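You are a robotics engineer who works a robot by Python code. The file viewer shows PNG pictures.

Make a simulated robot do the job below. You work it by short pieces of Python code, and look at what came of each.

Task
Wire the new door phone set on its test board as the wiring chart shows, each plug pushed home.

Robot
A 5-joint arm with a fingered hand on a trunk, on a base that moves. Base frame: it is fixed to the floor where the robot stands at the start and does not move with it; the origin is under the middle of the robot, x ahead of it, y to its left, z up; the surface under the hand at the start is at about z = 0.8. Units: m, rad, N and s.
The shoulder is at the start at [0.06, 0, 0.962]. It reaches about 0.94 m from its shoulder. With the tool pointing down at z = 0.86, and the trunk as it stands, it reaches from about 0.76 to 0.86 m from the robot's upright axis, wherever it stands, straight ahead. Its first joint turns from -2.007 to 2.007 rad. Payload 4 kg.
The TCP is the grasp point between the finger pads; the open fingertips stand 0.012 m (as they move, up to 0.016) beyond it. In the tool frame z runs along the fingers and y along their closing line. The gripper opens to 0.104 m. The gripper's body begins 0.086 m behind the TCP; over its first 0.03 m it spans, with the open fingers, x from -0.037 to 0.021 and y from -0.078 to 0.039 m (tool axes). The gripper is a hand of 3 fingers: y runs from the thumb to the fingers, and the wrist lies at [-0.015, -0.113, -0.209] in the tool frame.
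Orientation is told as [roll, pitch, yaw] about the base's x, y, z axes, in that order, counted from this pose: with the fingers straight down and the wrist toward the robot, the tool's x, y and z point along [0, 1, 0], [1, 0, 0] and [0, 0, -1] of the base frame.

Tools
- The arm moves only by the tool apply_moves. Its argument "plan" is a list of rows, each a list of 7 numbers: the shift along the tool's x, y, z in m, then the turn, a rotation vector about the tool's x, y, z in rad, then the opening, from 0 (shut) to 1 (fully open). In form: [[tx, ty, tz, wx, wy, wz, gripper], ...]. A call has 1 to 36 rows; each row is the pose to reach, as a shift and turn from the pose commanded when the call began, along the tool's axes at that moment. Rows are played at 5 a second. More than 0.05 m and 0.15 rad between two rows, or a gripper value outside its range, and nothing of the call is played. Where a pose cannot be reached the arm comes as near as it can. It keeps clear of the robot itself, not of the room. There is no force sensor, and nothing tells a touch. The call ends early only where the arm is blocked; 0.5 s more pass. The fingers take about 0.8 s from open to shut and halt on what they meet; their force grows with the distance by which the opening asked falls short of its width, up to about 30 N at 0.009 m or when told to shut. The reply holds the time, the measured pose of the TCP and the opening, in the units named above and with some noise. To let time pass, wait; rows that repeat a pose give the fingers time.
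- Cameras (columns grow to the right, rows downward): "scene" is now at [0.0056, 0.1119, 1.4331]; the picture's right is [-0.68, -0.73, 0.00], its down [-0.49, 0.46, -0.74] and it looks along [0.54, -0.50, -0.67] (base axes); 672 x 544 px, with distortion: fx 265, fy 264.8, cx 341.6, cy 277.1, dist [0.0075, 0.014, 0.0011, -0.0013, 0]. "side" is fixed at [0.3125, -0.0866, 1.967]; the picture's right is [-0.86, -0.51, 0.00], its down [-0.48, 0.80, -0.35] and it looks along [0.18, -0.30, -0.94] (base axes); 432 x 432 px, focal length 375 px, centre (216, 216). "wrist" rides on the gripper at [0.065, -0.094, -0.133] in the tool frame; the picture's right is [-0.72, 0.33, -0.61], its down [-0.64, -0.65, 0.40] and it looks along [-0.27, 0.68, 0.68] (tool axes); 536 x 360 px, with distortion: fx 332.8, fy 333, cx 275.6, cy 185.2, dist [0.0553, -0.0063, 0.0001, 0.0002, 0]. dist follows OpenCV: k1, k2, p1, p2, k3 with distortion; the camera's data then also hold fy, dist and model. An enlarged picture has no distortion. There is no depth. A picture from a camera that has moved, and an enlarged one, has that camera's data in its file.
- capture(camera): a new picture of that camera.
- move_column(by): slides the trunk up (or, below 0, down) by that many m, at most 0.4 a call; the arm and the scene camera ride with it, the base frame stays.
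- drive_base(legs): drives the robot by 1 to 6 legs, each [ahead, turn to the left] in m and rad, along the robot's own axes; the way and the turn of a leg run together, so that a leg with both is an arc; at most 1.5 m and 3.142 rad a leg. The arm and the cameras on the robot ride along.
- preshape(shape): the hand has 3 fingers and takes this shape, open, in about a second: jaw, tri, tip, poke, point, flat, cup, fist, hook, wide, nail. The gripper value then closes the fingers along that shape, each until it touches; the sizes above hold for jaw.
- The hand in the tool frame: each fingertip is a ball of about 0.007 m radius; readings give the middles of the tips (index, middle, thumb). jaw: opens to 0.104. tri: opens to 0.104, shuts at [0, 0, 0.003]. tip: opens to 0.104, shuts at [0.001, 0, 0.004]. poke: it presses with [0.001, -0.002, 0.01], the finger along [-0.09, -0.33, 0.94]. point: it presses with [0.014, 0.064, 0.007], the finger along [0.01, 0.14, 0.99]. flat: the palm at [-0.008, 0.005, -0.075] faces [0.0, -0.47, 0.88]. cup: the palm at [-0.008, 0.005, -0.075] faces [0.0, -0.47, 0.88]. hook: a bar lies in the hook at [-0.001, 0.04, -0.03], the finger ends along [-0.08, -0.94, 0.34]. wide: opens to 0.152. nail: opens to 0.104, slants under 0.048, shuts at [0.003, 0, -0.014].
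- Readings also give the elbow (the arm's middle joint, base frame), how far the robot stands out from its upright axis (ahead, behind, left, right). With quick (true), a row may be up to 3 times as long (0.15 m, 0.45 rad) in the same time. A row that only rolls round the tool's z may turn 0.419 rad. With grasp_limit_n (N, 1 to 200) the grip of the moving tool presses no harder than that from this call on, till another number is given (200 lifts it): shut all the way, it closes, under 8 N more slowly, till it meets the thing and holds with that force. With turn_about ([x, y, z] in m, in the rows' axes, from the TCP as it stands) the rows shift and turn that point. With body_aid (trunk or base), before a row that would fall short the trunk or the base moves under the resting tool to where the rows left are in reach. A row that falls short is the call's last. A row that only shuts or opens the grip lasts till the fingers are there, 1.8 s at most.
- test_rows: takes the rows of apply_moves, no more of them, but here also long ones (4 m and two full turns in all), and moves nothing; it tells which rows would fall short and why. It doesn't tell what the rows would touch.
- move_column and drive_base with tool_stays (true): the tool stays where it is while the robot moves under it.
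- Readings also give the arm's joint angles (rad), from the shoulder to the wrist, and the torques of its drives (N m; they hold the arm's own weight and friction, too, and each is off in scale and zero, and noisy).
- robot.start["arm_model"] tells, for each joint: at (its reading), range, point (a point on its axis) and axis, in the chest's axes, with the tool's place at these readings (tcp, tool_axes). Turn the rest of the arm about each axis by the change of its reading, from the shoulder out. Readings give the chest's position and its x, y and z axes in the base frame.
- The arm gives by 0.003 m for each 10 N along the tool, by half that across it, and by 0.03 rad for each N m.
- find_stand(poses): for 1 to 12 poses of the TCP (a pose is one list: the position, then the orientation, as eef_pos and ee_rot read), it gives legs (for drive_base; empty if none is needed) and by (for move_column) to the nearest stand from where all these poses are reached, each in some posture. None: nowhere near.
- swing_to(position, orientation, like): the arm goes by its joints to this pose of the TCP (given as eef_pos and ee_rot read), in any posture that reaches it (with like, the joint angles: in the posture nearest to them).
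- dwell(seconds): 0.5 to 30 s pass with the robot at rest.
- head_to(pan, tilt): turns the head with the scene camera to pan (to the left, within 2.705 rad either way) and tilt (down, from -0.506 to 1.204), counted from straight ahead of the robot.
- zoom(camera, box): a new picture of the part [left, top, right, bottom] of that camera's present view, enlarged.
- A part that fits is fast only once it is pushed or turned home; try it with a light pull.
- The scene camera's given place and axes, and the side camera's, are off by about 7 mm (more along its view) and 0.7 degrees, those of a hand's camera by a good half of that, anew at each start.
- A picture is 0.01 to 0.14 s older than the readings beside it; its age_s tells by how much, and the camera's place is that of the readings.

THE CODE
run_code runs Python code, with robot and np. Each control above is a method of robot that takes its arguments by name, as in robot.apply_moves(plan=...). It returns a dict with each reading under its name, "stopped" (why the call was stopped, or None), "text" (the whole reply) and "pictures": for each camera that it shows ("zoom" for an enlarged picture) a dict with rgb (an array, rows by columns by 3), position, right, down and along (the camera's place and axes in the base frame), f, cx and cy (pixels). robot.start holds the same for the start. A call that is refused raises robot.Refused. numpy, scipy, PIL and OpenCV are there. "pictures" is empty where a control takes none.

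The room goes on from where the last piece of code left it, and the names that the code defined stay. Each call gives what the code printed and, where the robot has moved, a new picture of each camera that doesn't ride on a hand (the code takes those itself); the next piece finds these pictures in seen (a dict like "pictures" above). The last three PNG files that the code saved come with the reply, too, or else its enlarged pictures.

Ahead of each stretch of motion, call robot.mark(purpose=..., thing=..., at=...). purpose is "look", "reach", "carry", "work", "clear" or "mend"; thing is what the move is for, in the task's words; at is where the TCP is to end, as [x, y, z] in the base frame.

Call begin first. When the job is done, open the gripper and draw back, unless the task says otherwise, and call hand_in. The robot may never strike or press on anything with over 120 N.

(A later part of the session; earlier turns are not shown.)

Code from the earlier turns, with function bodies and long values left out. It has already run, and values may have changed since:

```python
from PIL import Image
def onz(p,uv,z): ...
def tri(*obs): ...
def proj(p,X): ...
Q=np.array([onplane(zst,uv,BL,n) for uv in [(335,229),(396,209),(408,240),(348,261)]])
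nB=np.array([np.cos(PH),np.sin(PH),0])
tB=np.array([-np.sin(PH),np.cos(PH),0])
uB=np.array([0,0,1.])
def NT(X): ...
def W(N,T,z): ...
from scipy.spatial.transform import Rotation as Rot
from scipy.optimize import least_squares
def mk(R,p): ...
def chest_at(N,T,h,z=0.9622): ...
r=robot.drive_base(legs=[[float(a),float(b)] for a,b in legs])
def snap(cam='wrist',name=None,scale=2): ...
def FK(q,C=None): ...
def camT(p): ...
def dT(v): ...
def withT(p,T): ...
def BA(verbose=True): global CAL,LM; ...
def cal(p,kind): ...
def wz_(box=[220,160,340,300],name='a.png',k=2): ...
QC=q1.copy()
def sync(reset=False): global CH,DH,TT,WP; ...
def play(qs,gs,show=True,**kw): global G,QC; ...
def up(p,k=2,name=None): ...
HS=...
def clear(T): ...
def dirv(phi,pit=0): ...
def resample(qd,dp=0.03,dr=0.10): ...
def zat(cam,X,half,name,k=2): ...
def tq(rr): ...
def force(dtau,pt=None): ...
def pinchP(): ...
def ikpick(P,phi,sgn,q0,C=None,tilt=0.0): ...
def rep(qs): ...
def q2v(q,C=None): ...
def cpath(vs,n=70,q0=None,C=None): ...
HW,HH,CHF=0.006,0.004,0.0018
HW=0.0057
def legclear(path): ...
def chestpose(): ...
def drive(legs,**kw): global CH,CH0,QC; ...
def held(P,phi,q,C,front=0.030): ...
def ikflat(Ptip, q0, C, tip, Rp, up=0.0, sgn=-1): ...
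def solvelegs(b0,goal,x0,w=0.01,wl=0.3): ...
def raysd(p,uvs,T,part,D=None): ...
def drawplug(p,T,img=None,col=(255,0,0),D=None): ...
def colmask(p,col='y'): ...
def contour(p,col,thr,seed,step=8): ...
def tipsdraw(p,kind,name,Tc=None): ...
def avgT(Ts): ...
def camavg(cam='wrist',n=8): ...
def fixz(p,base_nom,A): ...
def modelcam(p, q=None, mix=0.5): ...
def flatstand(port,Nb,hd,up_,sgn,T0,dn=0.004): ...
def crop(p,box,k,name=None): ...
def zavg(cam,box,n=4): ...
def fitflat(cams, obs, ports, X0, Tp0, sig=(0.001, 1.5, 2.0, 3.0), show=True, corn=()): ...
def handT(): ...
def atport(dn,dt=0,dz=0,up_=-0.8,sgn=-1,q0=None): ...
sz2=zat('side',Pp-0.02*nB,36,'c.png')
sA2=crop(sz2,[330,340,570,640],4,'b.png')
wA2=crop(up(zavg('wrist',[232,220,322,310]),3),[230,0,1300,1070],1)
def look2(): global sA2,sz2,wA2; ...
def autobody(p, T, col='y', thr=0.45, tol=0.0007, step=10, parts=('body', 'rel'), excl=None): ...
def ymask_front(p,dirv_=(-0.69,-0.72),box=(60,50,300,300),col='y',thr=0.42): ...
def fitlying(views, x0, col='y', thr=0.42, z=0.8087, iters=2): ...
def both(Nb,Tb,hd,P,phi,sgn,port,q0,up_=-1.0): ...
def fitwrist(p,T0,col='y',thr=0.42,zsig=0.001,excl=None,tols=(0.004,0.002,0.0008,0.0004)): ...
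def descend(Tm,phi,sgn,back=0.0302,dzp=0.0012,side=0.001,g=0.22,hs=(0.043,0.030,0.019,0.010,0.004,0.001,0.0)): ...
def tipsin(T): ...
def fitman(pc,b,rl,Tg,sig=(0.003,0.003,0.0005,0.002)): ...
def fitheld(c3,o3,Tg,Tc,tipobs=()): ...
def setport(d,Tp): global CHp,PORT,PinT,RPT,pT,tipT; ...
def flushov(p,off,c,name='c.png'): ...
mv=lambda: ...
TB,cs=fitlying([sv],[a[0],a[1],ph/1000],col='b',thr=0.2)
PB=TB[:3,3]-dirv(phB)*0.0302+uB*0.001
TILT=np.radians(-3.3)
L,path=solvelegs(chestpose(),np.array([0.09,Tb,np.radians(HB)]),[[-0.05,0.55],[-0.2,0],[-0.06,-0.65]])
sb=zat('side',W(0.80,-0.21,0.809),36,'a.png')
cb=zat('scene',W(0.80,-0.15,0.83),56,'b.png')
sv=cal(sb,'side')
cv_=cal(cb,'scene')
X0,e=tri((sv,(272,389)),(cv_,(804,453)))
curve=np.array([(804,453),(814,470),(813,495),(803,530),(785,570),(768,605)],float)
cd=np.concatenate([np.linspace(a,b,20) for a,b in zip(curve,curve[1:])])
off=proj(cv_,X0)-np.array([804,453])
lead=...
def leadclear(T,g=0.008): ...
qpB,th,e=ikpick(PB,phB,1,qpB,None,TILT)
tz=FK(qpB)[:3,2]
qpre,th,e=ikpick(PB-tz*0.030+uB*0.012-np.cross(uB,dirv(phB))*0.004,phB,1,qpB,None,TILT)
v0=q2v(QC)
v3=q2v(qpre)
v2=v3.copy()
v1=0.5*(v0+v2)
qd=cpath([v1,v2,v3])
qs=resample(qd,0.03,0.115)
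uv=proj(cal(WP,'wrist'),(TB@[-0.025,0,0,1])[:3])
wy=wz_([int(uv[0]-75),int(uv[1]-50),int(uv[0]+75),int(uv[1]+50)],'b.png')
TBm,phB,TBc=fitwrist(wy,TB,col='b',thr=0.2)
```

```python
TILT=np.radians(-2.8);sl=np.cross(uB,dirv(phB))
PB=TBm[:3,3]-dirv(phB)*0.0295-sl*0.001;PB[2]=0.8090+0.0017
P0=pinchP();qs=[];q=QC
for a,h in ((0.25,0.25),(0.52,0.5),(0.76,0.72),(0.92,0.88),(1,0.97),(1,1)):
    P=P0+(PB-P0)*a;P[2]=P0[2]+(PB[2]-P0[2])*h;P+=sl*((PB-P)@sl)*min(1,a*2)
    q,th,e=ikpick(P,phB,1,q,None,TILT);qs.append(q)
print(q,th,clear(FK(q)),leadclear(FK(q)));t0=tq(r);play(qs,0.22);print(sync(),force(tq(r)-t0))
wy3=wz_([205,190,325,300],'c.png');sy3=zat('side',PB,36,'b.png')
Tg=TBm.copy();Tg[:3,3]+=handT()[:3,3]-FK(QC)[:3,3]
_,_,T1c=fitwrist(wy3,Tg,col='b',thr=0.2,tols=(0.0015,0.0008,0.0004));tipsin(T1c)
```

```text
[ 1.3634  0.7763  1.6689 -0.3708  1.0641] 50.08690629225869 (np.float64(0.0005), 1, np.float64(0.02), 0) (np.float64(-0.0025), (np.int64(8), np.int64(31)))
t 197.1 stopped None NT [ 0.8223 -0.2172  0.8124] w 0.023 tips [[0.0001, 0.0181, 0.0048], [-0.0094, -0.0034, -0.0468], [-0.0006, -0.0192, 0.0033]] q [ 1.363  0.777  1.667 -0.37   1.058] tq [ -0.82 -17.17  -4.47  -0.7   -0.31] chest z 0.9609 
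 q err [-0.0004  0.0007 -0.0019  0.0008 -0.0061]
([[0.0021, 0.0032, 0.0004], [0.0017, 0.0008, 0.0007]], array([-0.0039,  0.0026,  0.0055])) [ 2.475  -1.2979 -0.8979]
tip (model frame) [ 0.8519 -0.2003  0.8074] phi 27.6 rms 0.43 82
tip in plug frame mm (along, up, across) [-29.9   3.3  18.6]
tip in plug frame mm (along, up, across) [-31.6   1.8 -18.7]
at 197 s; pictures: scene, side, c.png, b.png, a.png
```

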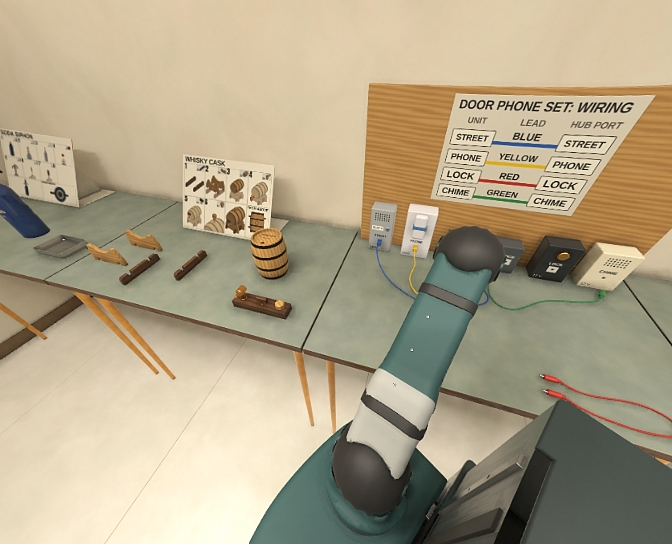

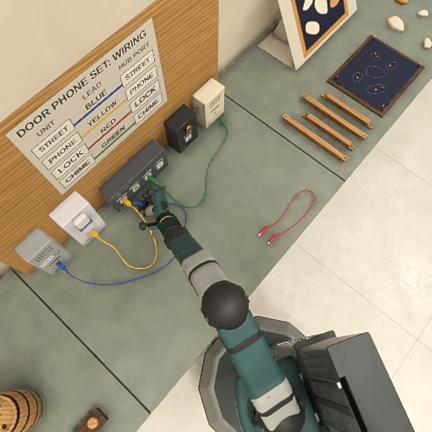

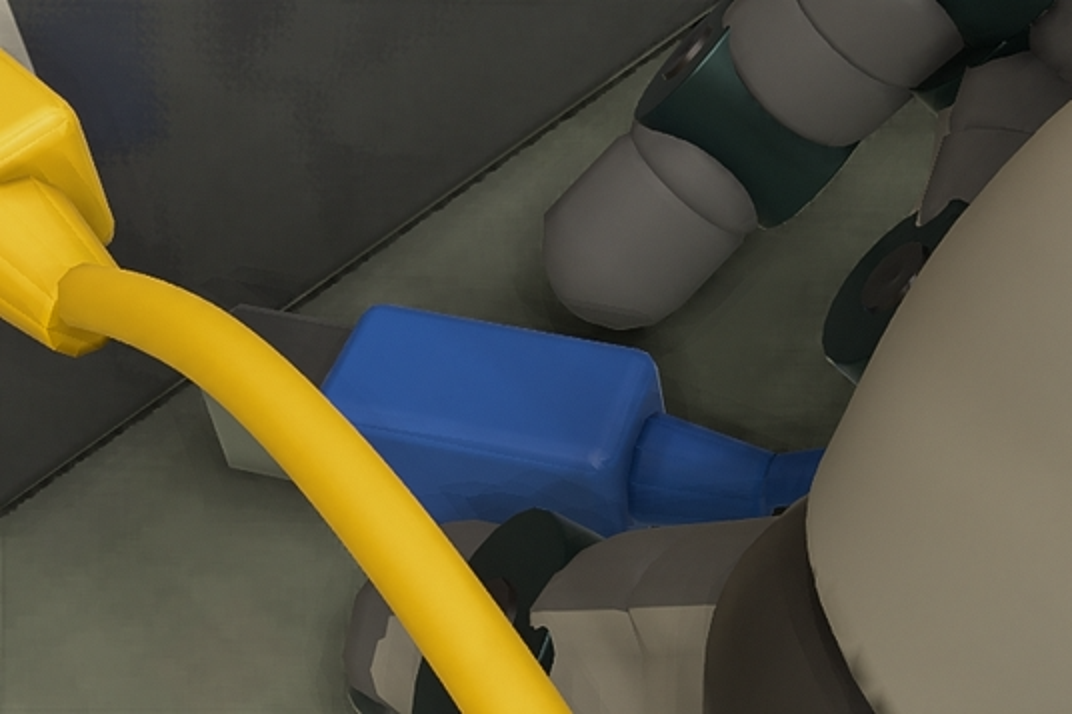

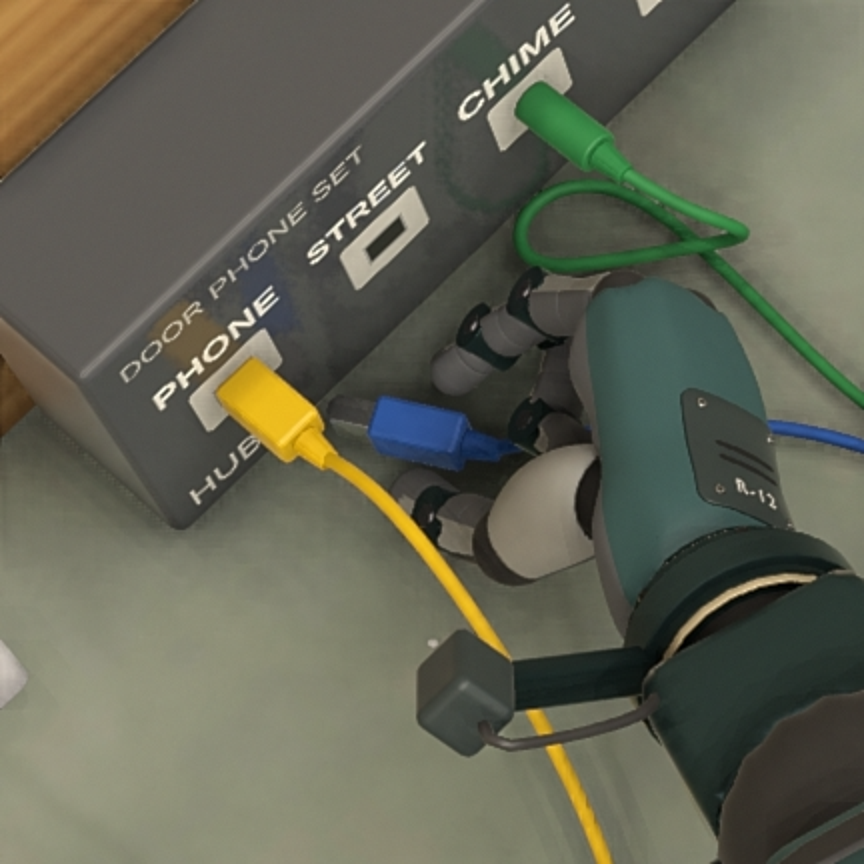

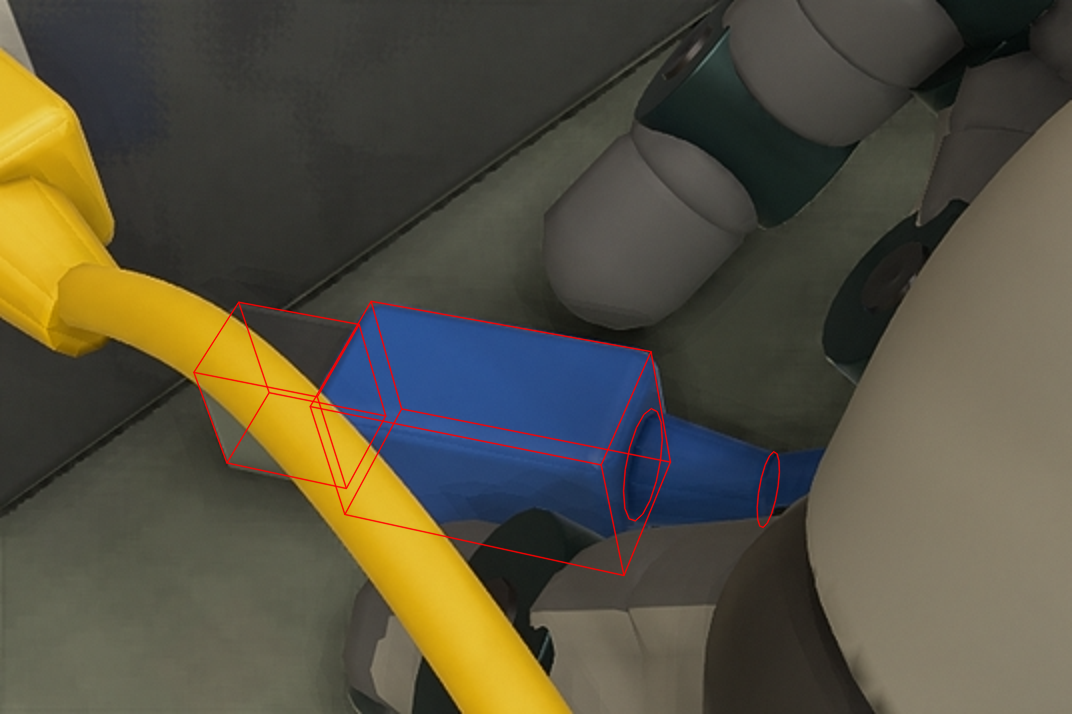

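```python
q,th,e=ikpick(pinchP()-uB*0.0005+sl*0.0005*-1,phB,1,QC,None,TILT)
play([q]*4,0.0,grasp_limit_n=10);print(sync())
wy4=wz_([205,190,325,300],'a.png');sy4=zat('side',PB,36,None);sB=crop(sy4,[310,330,560,530],4,'b.png');Tc4=handT()
```

```text
t 198.3 stopped None NT [ 0.8224 -0.2171  0.8121] w 0.0114 tips [[0.0009, 0.0127, 0.0042], [-0.0079, -0.0043, -0.0502], [0.0009, -0.0106, 0.0029]] q [ 1.363  0.778  1.665 -0.37   1.056] tq [  0.27 -16.66  -5.02  -0.91  -0.25] chest z 0.9609 
 q err [-0.0009  0.0001 -0.0019 -0.0003 -0.0073]
([[0.0016, 0.0013, 0.0011], [0.0016, 0.0014, 0.0009]], array([-0.0029,  0.0023,  0.0025]))
at 198 s; pictures: scene, side, a.png, b.png
```

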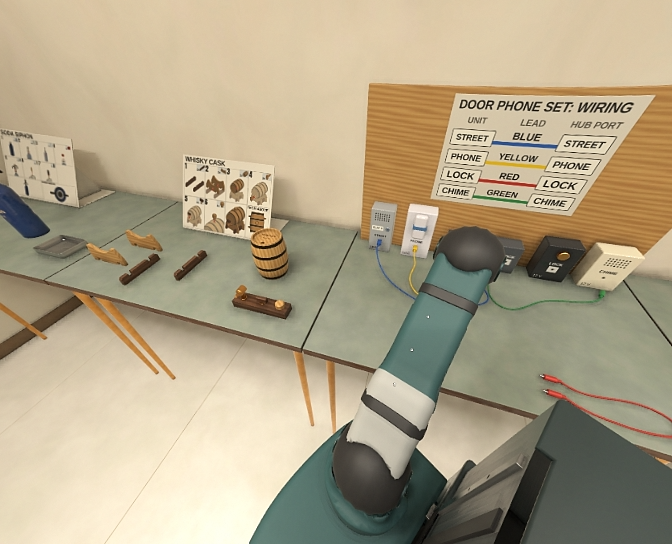

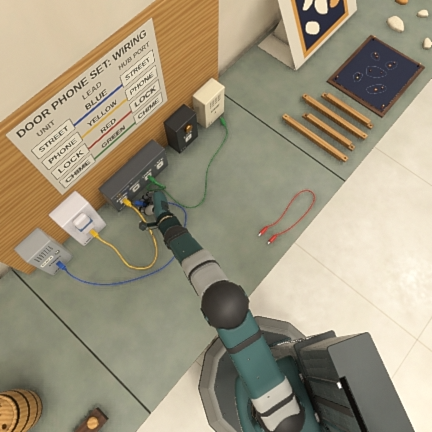

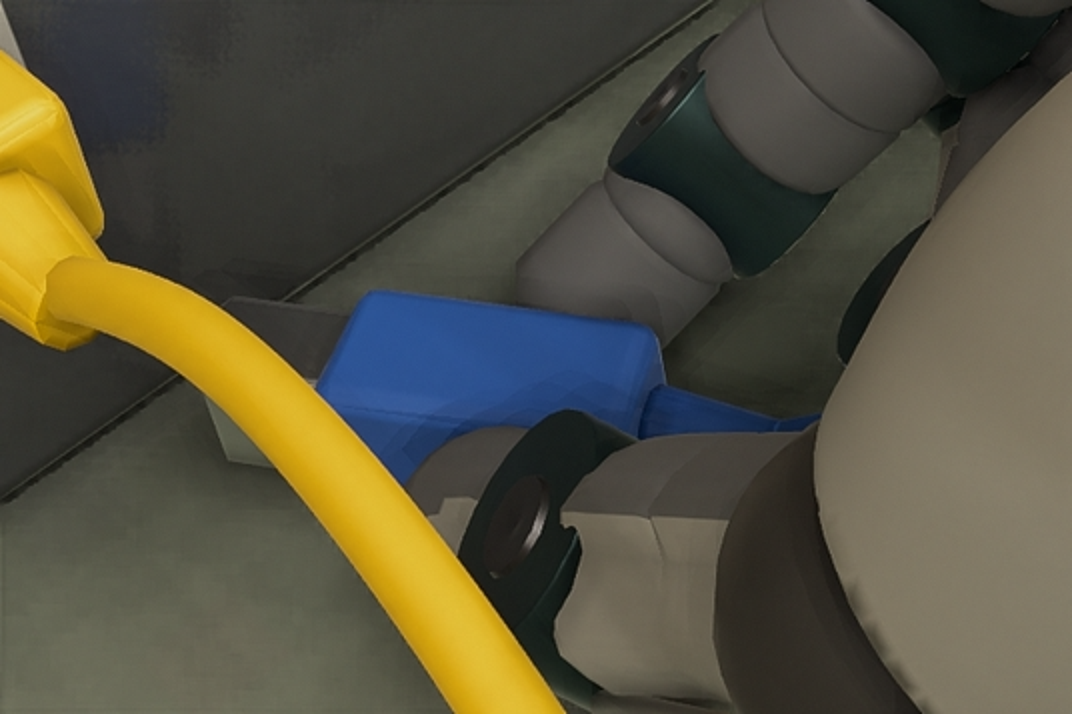

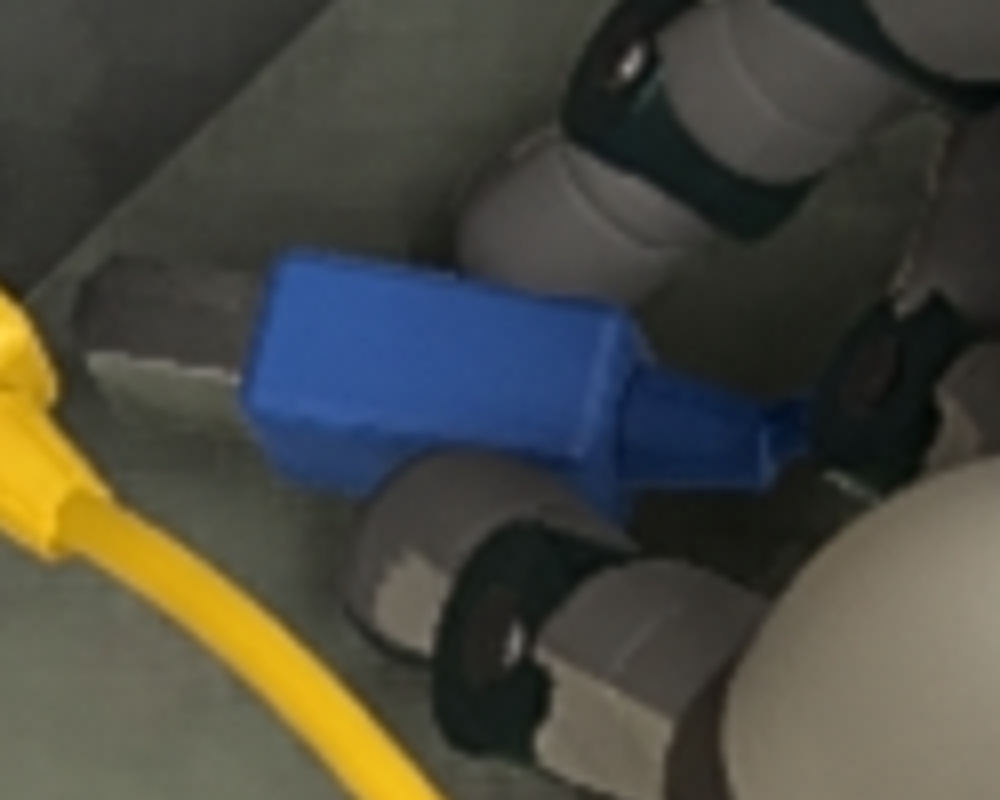

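```python
tipT,RPT=held(PB,phB+1.5,QC,None,0.0295);RPT=RPT@Rot.from_rotvec([-np.pi/2,0,0]).as_matrix();pT=RPT[:,0].copy();tipT=tipT+[0,-0.0015,0]
Ts,qi,Ci=flatstand('hS',0.09,118,-0.5,1,-0.78)
sv=cal(snap('side'),'side')
bl=[onz(sv,(u/2,v/2),z) for u,v,z in [(131,539,0.852),(150,557,0.83),(180,567,0.81),(220,569,0.803),(270,561,0.803),(315,543,0.803),(345,517,0.803),(362,480,0.803),(372,440,0.803),(368,418,0.803),(350,408,0.803),(320,406,0.803),(290,409,0.809)]]
print('blue lead length',np.linalg.norm(np.diff(bl,axis=0),axis=1).sum().round(3),NT(bl[0]))
b0=chestpose()
L,path=solvelegs(b0,np.array([0.09,Ts,np.radians(118)]),[[-0.37,0.5],[-0.37,0.5]])
v0=q2v(QC);tz=FK(QC)[:3,2]
v1=v0.copy();v1[:3]+=-tz*0.02+uB*0.012-sl*0.002
v2=v0.copy();v2[:3]=W(0.775,-0.245,0.885)
qd=cpath([v1,v2]);qs=resample(qd,0.016,0.1);rep(qs);print([leadclear(FK(q),0.002)[0] for q in qs],qs[-1])
tr=[FK(qs[-1],chest_at(b[0],b[1],np.degrees(b[2]))) for b in path[1::3]]
print(np.array([np.r_[NT(T[:3,3])[:2],np.linalg.norm(T[:3,3]-bl[0])] for T in tr]).round(2).tolist(),min(clear(T)[2] for T in tr))
```

```text
hS up -0.5 T [-0.84] [1.43 1.57 0.21 0.12 3.  ] [  7.8 -19.8   0. ] 0.016 (np.float64(-0.0257), 5, np.float64(0.0257), 0) leg 0.027
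blue lead length 0.672 [0.822 0.091 0.852]
legs [[-0.397, 0.541], [-0.397, 0.472]] end [ 0.09  -0.84   2.059] N range -0.008 0.09 legclear 0.027 head [ 62. 118.]
7 rows; min table 0.0075 min board 0.0235
[[0.819, -0.219, 0.82], [0.795, -0.233, 0.859], [0.772, -0.246, 0.887], [0.772, -0.246, 0.887]]
[np.float64(0.0072), np.float64(0.011), np.float64(0.018), np.float64(0.0263), np.float64(0.0387), np.float64(0.0504), np.float64(0.0586)] [ 1.4276  0.5435  1.8278 -0.2962  1.0633]
[[0.76, -0.25, 0.34], [0.73, -0.24, 0.35], [0.71, -0.24, 0.35], [0.69, -0.25, 0.36], [0.67, -0.25, 0.38], [0.65, -0.26, 0.4], [0.63, -0.28, 0.42], [0.62, -0.3, 0.44], [0.61, -0.32, 0.47], [0.6, -0.34, 0.49]] 0.0859
at 198 s; pictures: none, as the robot has not moved
```

```python
Pn=pinchP();qa=[]
for dphi in (-1.9,-3.8):
    q,th,e=ikpick(Pn,phB+dphi,1,QC,None,TILT);qa.append(q)
print(q,th,clear(FK(q)))
v0=q2v(q);tz=FK(q)[:3,2]
v1=v0.copy();v1[:3]+=-tz*0.02+uB*0.014-sl*0.002
v2=v0.copy();v2[:3]=W(0.775,-0.225,0.885)
qd=cpath([v1,v2],q0=q);qs=resample(qd,0.016,0.1);print([leadclear(FK(q_),0.002)[0] for q_ in qa+qs])
robot.mark(purpose='carry',thing='blue plug to hub STREET',at=(LM['hS']-0.04*nB).tolist())
play(qa+qs,0.0);print(sync())
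wy5=wz_([205,190,325,300],'a.png');sy5=zat('side',pinchP(),36,'b.png')
```

```text
[ 1.3643  0.8153  1.7196 -0.5862  1.1971] 60.05884653251632 (np.float64(-0.0003), 1, np.float64(0.0205), 0)
[np.float64(0.0005), np.float64(0.0003), np.float64(0.006), np.float64(0.0109), np.float64(0.0158), np.float64(0.0201), np.float64(0.0298), np.float64(0.0396), np.float64(0.0465)]
t 200.7 stopped None NT [ 0.772  -0.2265  0.886 ] w 0.0093 tips [[0.0009, 0.0127, 0.0042], [-0.0075, -0.0039, -0.056], [0.0009, -0.0106, 0.0029]] q [ 1.4    0.564  1.918 -0.538  1.194] tq [ -0.36 -14.25  -5.34  -0.9   -0.2 ] chest z 0.9609 
 q err [-0.0008  0.0025 -0.0005 -0.0067 -0.0031]
([[0.0024, 0.004, 0.0007], [0.002, 0.0014, 0.0003]], array([-0.0024, -0.0009,  0.0028]))
at 201 s; pictures: scene, side, a.png, b.png
```

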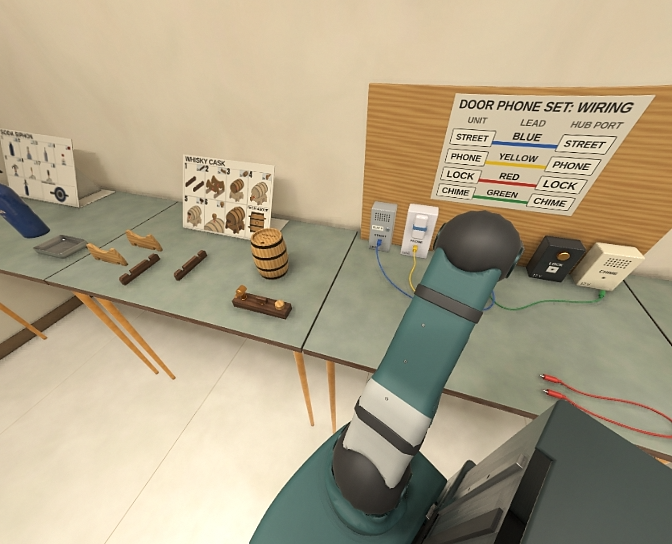

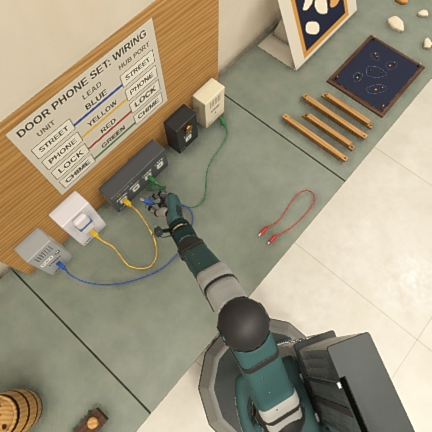

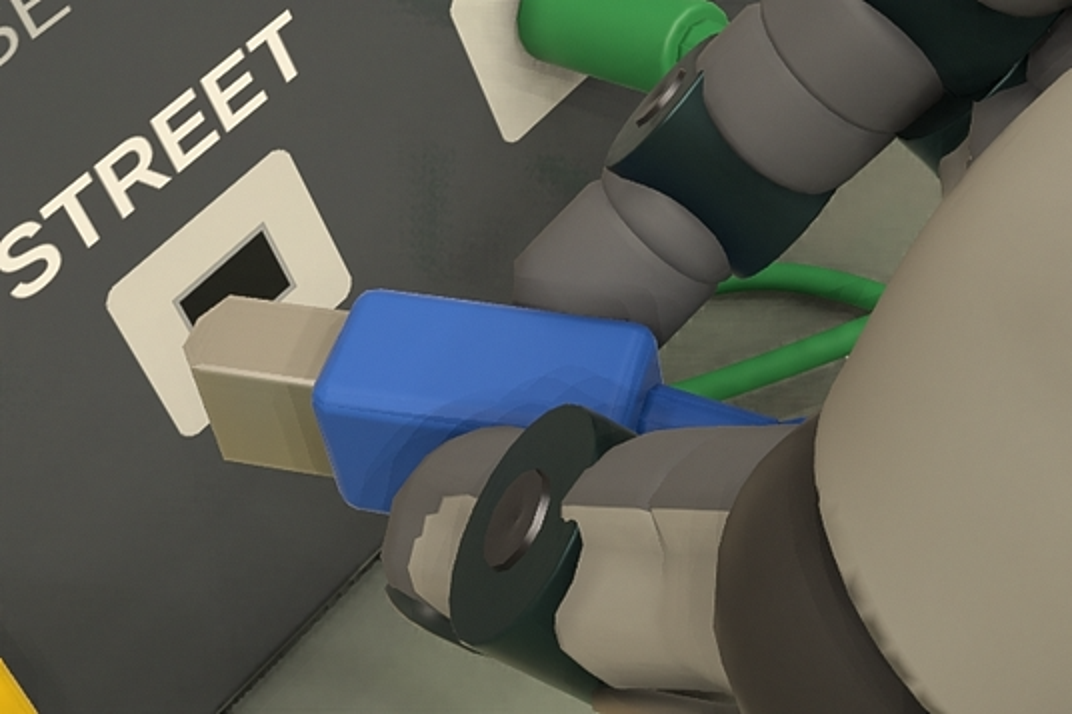

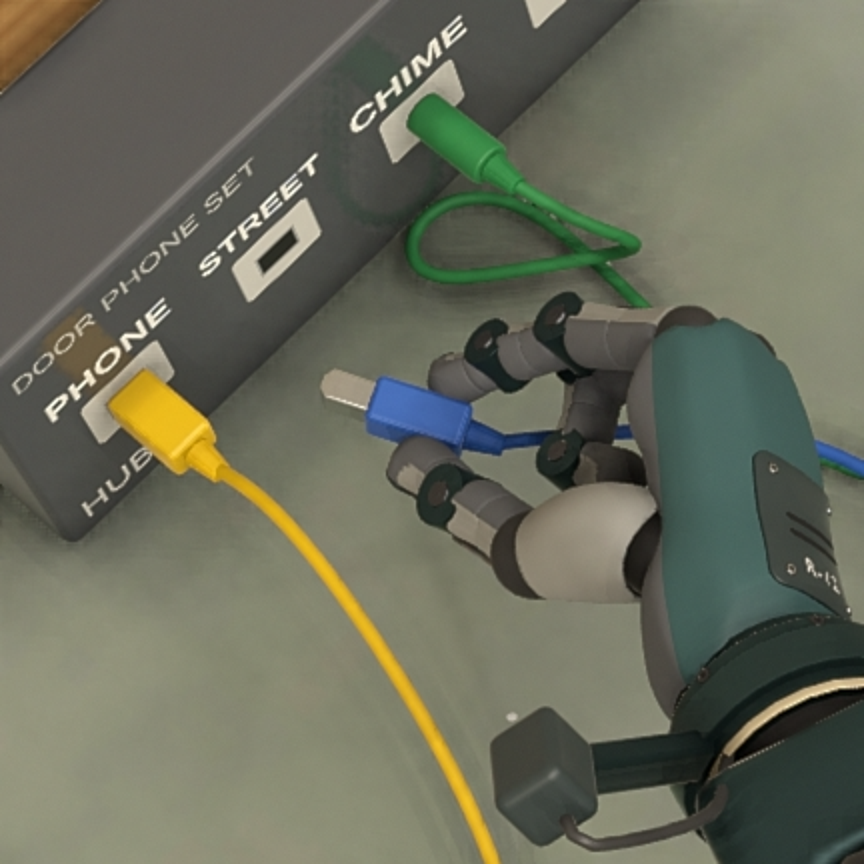

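```python
def fitinhand(c3,o3,T0,corn=(),sig=(0.002,0.002,0.0007,3,3,6)):
    ng=max(g for _,g in c3)
    un=lambda x:(T0@mk(np.eye(3),[-0.03,0,0])@dT(x[:6])@mk(np.eye(3),[0.03,0,0]),[c if g==0 else withT(c,camT(c)@dT(np.r_[x[4+2*g:6+2*g],0,0,0,0])) for c,g in c3])
    def f(x):
        T,cs=un(x);e=[raysd(cs[i],u,T,pt)/sg for i,pt,u,sg in o3]
        for i,X,uv,sg in corn:
            Y=(T@np.r_[X,1])[:3];e.append((proj(cs[i],Y)-uv)*np.linalg.norm(Y-cs[i]['position'])/cs[i]['f']/sg)
        return np.concatenate(e+[x[:3]/sig[:3],x[3:6]/np.radians(sig[3:]),x[6:]/0.004])
    s=least_squares(f,np.zeros(6+2*ng),x_scale=0.001);T,cs=un(s.x);print((s.x[:3]*1000).round(1),np.degrees(s.x[3:6]).round(1),s.x[6:].round(4),'rms',np.sqrt(np.mean(s.fun**2)).round(2))
    for cam,nm in zip(cs,('a.png','b.png','c.png')): Image.fromarray(drawplug(cam,T)).save(nm)
    tipsin(T);return np.linalg.inv(handT())@T
sB=crop(sy5,[300,330,540,510],4);T0=handT()@mk(RPT,tipT+[0,0.002,0]);print(NT(T0[:3,1]),NT(T0[:3,2]))
pw=cal(wy5,'wrist');ps=cal(sB,'side')
ow=[(0,'body',[(372,289),(400,291),(480,301),(560,313),(635,323),(652,332),(660,360),(355,303),(335,350),(315,395),(318,425),(332,465),(345,500),(360,510),(385,514)],1.2e-4),(0,'rel',[(680,391),(730,405),(770,417)],2e-4),(0,'metal',[(260,299),(330,308),(250,465),(320,475)],1.5e-4)]
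cornB=[(0,(-CHF,-HW,HH),(190,366),2e-4),(0,(-CHF,HW,HH),(225,461),2e-4),(0,(-CHF,-HW,-HH),(229,295),2e-4)]
print([proj(pw,(T0@np.r_[X,1])[:3]).round() for _,X,_,_ in cornB])
Image.fromarray(drawplug(ps,T0)).save('b.png')
```

```text
[ 0.1628  0.063  -0.9847] [-0.4021  0.9155 -0.0079]
[array([197., 349.]), array([230., 441.]), array([239., 278.])]
at 201 s; pictures: b.png
```

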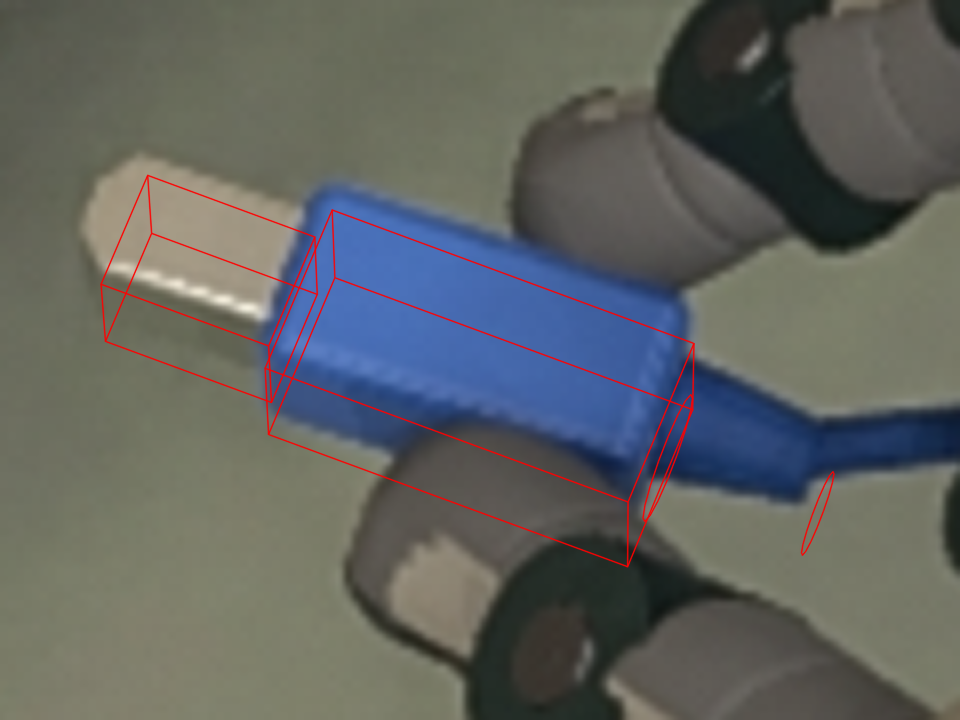

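```python
os_=[(1,'body',[(335,181),(400,197),(500,232),(600,266),(675,292),(692,315),(313,198),(288,265),(263,335),(264,400),(285,421),(340,438),(385,452)],2.5e-4),(1,'rel',[(720,370),(800,411),(700,482),(790,500)],3e-4),(1,'metal',[(170,160),(230,180),(290,200),(130,326),(240,362)],3e-4)]
PinT1=fitinhand([(pw,0),(ps,1)],ow+os_,T0,cornB);print(PinT1)
tipT=PinT1[:3,3].copy();RPT=PinT1[:3,:3].copy();pT=RPT[:,0].copy()
Pp=LM['hS'].copy();Pp[2]=0.8523;Pp=Pp-0.002*nB
for Nb,Tb,h in [(0.102,-0.74,108),(0.102,-0.76,108),(0.102,-0.78,108),(0.102,-0.76,100),(0.102,-0.78,100),(0.102,-0.80,100)]:
    C=chest_at(Nb,Tb,h);q,err,e=ikflat(Pp+0.002*nB,np.array([np.radians(h-33),1.1,0.9,0.2]),C,tipT,RPT,-0.5,1);q2_,_,e2=ikflat(Pp+0.024*nB,q,C,tipT,RPT,-0.8,1)
    print(Nb,Tb,h,q.round(2),err.round(1),'end',q2_.round(2),round(e2,4),clear(FK(q,C))[0],NT(FK(QC,C)[:3,3]).round(2),round(np.linalg.norm(FK(QC,C)[:3,3]-bl[0]),3))
```

```text
[0.6 1.1 0.4] [ 1.4 -1.9 -0.4] [-0.0005  0.0029] rms 0.8
tip in plug frame mm (along, up, across) [-30.2  -2.3 -12.5]
tip in plug frame mm (along, up, across) [-29.9  -1.5  10.8]
[[ 0.6492 -0.7604  0.0179  0.019 ]
 [-0.0591 -0.0739 -0.9955 -0.0017]
 [ 0.7583  0.6452 -0.0929  0.0275]
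 [ 0.      0.      0.      1.    ]]
0.102 -0.74 108 [1.34 1.1  0.92 0.2  3.  ] [-1.4 -7.3 -3.9] end [1.35 1.19 0.74 0.29 3.  ] 0.0 0.0054 [ 0.67 -0.33  0.89] 0.453
0.102 -0.76 108 [1.32 1.15 0.84 0.24 3.  ] [-1.3 -7.3 -2.9] end [1.33 1.26 0.61 0.36 3.  ] 0.0 0.0054 [ 0.67 -0.35  0.89] 0.472
0.102 -0.78 108 [1.3  1.2  0.73 0.29 3.  ] [-1.3 -7.3 -1.8] end [1.31 1.36 0.42 0.45 3.  ] 0.0 0.0054 [ 0.67 -0.37  0.89] 0.491
0.102 -0.76 100 [1.17 1.11 0.91 0.2  3.  ] [-1.3 -7.3 -2.7] end [1.19 1.2  0.72 0.3  3.  ] 0.0 0.0054 [ 0.72 -0.44  0.89] 0.538
0.102 -0.78 100 [1.16 1.16 0.81 0.25 3.  ] [-1.2 -7.3 -1.6] end [1.17 1.27 0.58 0.37 3.  ] 0.0 0.0054 [ 0.72 -0.46  0.89] 0.557
0.102 -0.8 100 [1.14 1.22 0.69 0.31 3.  ] [-1.2 -7.3 -0.6] end [1.15 1.41 0.32 0.5  3.  ] 0.0 0.0054 [ 0.72 -0.48  0.89] 0.577
at 201 s; pictures: a.png, b.png
```

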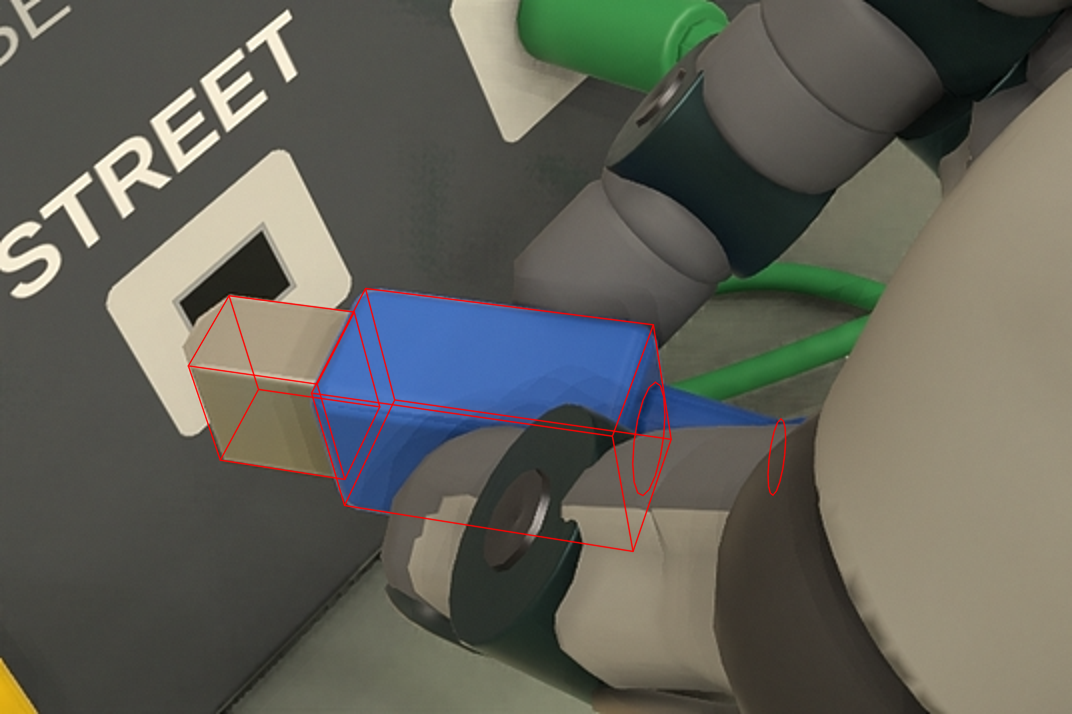

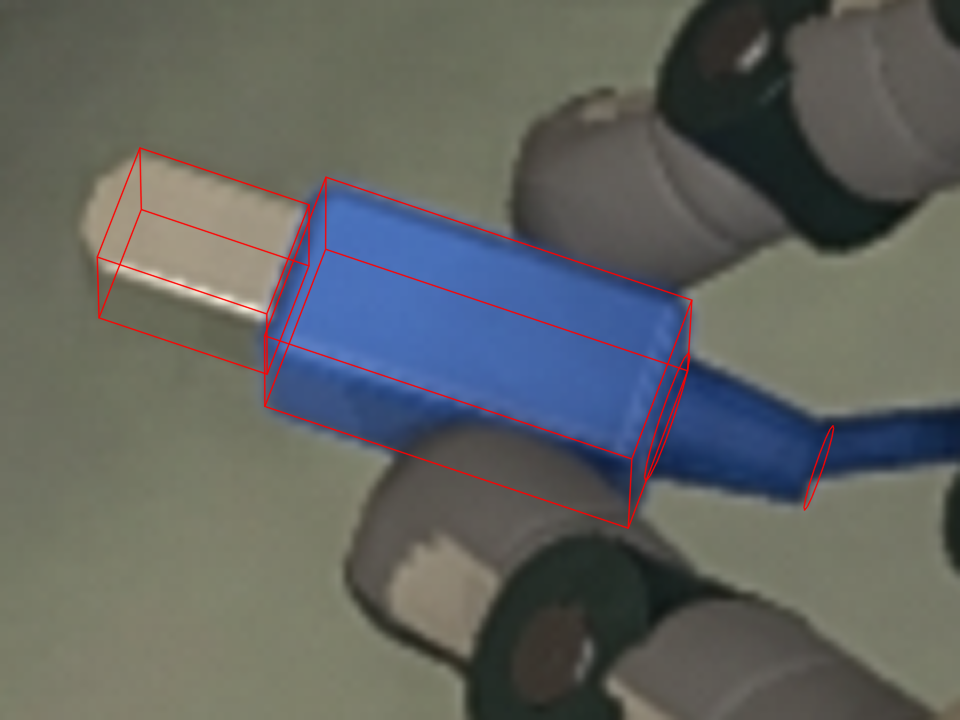

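```python
L,path=solvelegs(chestpose(),np.array([0.102,-0.765,np.radians(102)]),[[-0.35,0.7],[-0.35,0.05]])
tr=[FK(QC,chest_at(b[0],b[1],np.degrees(b[2]))) for b in path[1::3]]
print(np.array([np.r_[NT(T[:3,3])[:2],np.linalg.norm(T[:3,3]-bl[0])] for T in tr]).round(2).tolist(),min(clear(T)[2] for T in tr))
assert legclear(path)>0.01 and max(np.linalg.norm(T[:3,3]-bl[0]) for T in tr)<0.55 and min(clear(T)[2] for T in tr)>0.05
drive(L);wy6=wz_([205,190,325,300],'a.png');snap('side','b.png',2)
```

```text
legs [[-0.351, 0.712], [-0.352, 0.022]] end [ 0.102 -0.765  1.78 ] N range 0.024 0.102 legclear 0.016 head [ 62.7 102. ]
[[0.76, -0.2, 0.3], [0.74, -0.17, 0.28], [0.72, -0.14, 0.26], [0.69, -0.12, 0.25], [0.66, -0.09, 0.25], [0.65, -0.13, 0.28], [0.66, -0.2, 0.33], [0.68, -0.26, 0.39], [0.69, -0.33, 0.44], [0.7, -0.4, 0.5]] 0.0823
t 209.1 stopped stopped in leg 2: the robot was blocked (the scanner: something stands in the base's way); the commanded pose is now the measured one NT [ 0.699  -0.3738  0.8866] w 0.0093 tips [[0.0009, 0.0127, 0.0042], [-0.0075, -0.0039, -0.056], [0.0009, -0.0106, 0.0029]] q [ 1.4    0.562  1.918 -0.536  1.194] tq [ -0.39 -15.33  -5.09  -0.94  -0.26] chest z 0.9616 base [ 0.0957 -0.7193] 101.7 q-QC [-0.0008  0.0005 -0.0005 -0.0047 -0.0031]
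t: 209.1
eef_pos: [0.6174, -0.4971, 0.8866]
ee_rot: [1.047, -0.054, -0.648]
width: 0.0093
shape: tip
fingertips: [[0.0009, 0.0127, 0.0042], [-0.0075, -0.0039, -0.056], [0.0009, -0.0106, 0.0029]]
joint angles: [1.4, 0.562, 0.0, 1.918, 0.0, -0.536, 1.194]
joint torques: [-0.39, -15.33, -0.37, -5.09, 0.01, -0.94, -0.26]
elbow: [0.1664, -0.6233, 1.2275]
trunk travel left (down, up): [-0.475, 0.515]
robot x, y, heading: [-0.0395, -0.7246, 1.589]
stands out: [0.286, 0.286, 0.326, 0.687]
chest position: [-0.0409, -0.7234, 0.9616]
chest axes: [[-0.0203, 0.9998, 0.0], [-0.9998, -0.0203, 0.0001], [0.0001, 0.0, 1.0]]
head pan, tilt: [-0.749, 0.737]
stopped in leg 2: the robot was blocked (the scanner: something stands in the base's way); the commanded pose is now the measured one
([[-0.0015, 0.0023, 0.0018], [0.0002, 0.0002, 0.0002]], array([-0.0016, -0.0029,  0.003 ]))
at 209 s; pictures: scene, side, a.png, b.png
```

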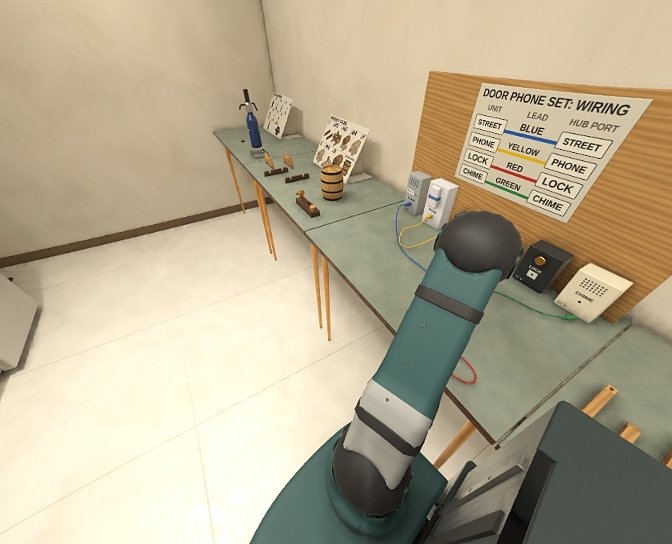

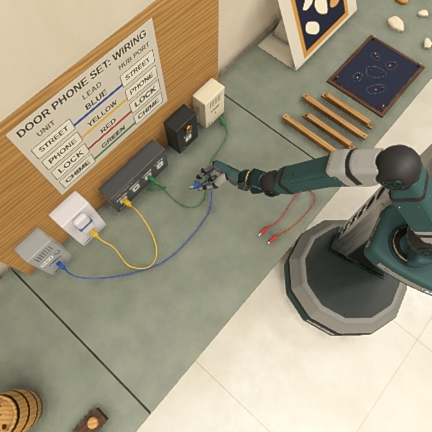

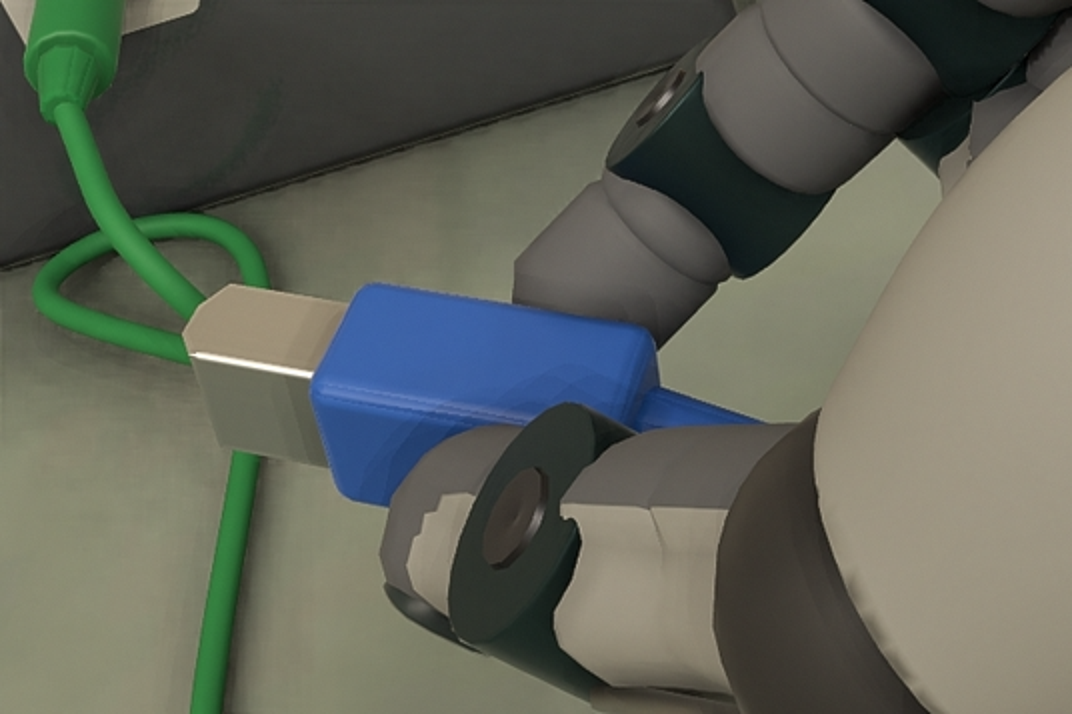

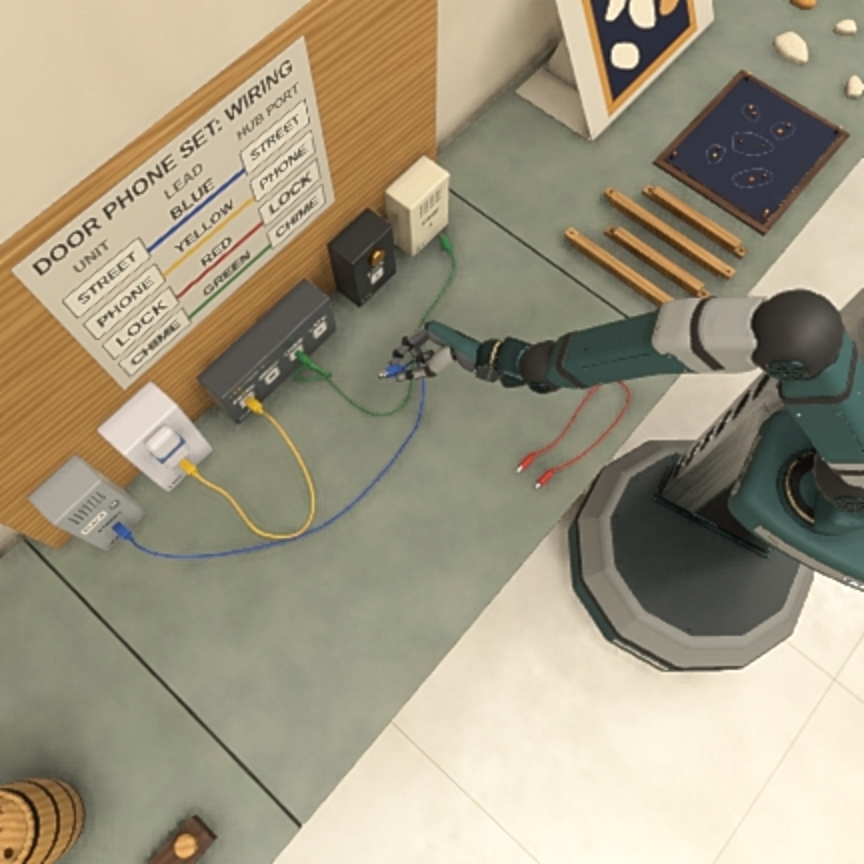

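```python
QC=Q.copy();print(sync(True))
ow6=[(0,'body',[(372,283),(400,286),(480,299),(560,312),(635,325),(650,334),(659,362),(354,296),(333,342),(312,387),(315,415),(328,457),(340,490),(355,501),(382,507)],1.2e-4),(0,'rel',[(680,394),(730,411),(755,420)],2e-4),(0,'metal',[(260,289),(330,300),(250,455),(315,465)],1.5e-4)]
cornB=[(0,(-CHF,-HW,HH),(190,355),2e-4),(0,(-CHF,HW,HH),(220,448),2e-4),(0,(-CHF,-HW,-HH),(232,284),2e-4)]
PinT2=fitinhand([(cal(wy6,'wrist'),0)],ow6,handT()@PinT1,cornB,sig=(0.0007,0.0007,0.0005,2,3,2));print(PinT2)
tipT=PinT2[:3,3].copy();RPT=PinT2[:3,:3].copy();pT=RPT[:,0].copy()
for u in (-0.5,-2,-3): print(u,ikflat(Pp+0.002*nB,np.array([1.3,1.1,0.9,0.2]),None,tipT,RPT,u,1))
qso,err,e=ikflat(Pp-0.017*nB-0.002*tB+0.003*uB,np.array([1.3,1.1,0.9,0.2]),None,tipT,RPT,-2.5,1);print(qso,err,e,clear(FK(qso)))
v0=q2v(QC);v3=q2v(qso)
v2=v3.copy();v2[:3]+=-dirv(20)*0.04+uB*0.016;v2[4]-=0.15
vm=0.5*v0+0.5*v2;vm[2]=0.89;vm[:3]+=tB*0.01
qd=cpath([vm,v2,v3],n=90);qs=resample(qd,0.022,0.11);rep(qs)
```

```text
([[-0.0018, 0.0017, 0.0011], [-0.0002, -0.0004, -0.0006]], array([0.0004, 0.0022, 0.0011]))
[ 0.2 -0.3  0.2] [-0.6  1.9 -0.6] [] rms 0.71
tip in plug frame mm (along, up, across) [-30.   -1.9 -12.7]
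tip in plug frame mm (along, up, across) [-30.4  -1.3  10.6]
[[ 0.6565 -0.7536  0.0321  0.0195]
 [-0.0245 -0.0638 -0.9977 -0.0009]
 [ 0.7539  0.6542 -0.0604  0.0273]
 [ 0.      0.      0.      1.    ]]
-0.5 (array([1.2517, 1.0615, 0.995 , 0.1635, 2.995 ]), array([-1.9628, -5.3225, -5.9799]), np.float64(2.220446049250313e-16))
-2 (array([1.2517, 1.0636, 0.9721, 0.2106, 2.995 ]), array([-2.7852, -4.0612, -5.9212]), np.float64(1.1102230246251565e-16))
-3 (array([1.2517, 1.0658, 0.9555, 0.2425, 2.995 ]), array([-3.3333, -3.2202, -5.8818]), np.float64(3.3306690738754696e-16))
[1.2427 0.9941 1.0915 0.1695 2.995 ] [-3.0426 -3.6542 -5.3854] 1.6653345369377348e-16 (np.float64(0.013), 5, np.float64(0.0405), 0)
18 rows; min table 0.013 min board 0.0405
[[0.7, -0.368, 0.888], [0.712, -0.344, 0.89], [0.727, -0.315, 0.891], [0.742, -0.289, 0.888], [0.754, -0.267, 0.878], [0.784, -0.248, 0.863], [0.806, -0.24, 0.853]]
at 209 s; pictures: a.png
```

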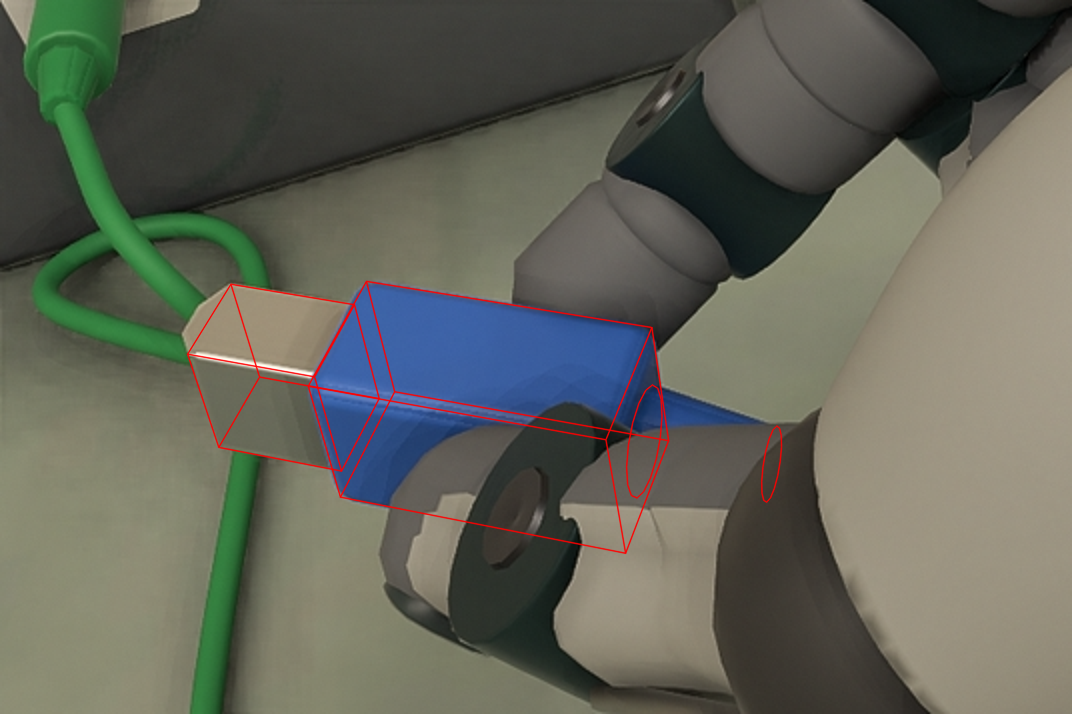

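```python
play(qs,0.0);print(sync())
def look3(box=[170,185,310,290],sbox=[330,340,600,640]):
    global wA2,sA2,sz2
    wA2=up(zavg('wrist',box),2,'a.png');sz2=zat('side',Pp-0.02*nB,36,None);sA2=crop(sz2,sbox,4,'b.png')
look3();snap('wrist','c.png',2)
```

```text
t 213.2 stopped None NT [ 0.8069 -0.2418  0.8536] w 0.0093 tips [[0.0009, 0.0127, 0.0042], [-0.0075, -0.0039, -0.056], [0.0009, -0.0106, 0.0029]] q [1.243 0.991 1.093 0.176 2.995] tq [ -0.73 -21.15  -6.88  -0.72  -0.37] chest z 0.9616 
 q err [ 0.0003 -0.0031  0.0015  0.0065  0.    ]
([[-0.0015, 0.0009, 0.0006], [-0.0006, -0.0008, 0.0004]], array([-0.0006,  0.0063,  0.0005]))
at 213 s; pictures: scene, side, a.png, b.png, c.png
```

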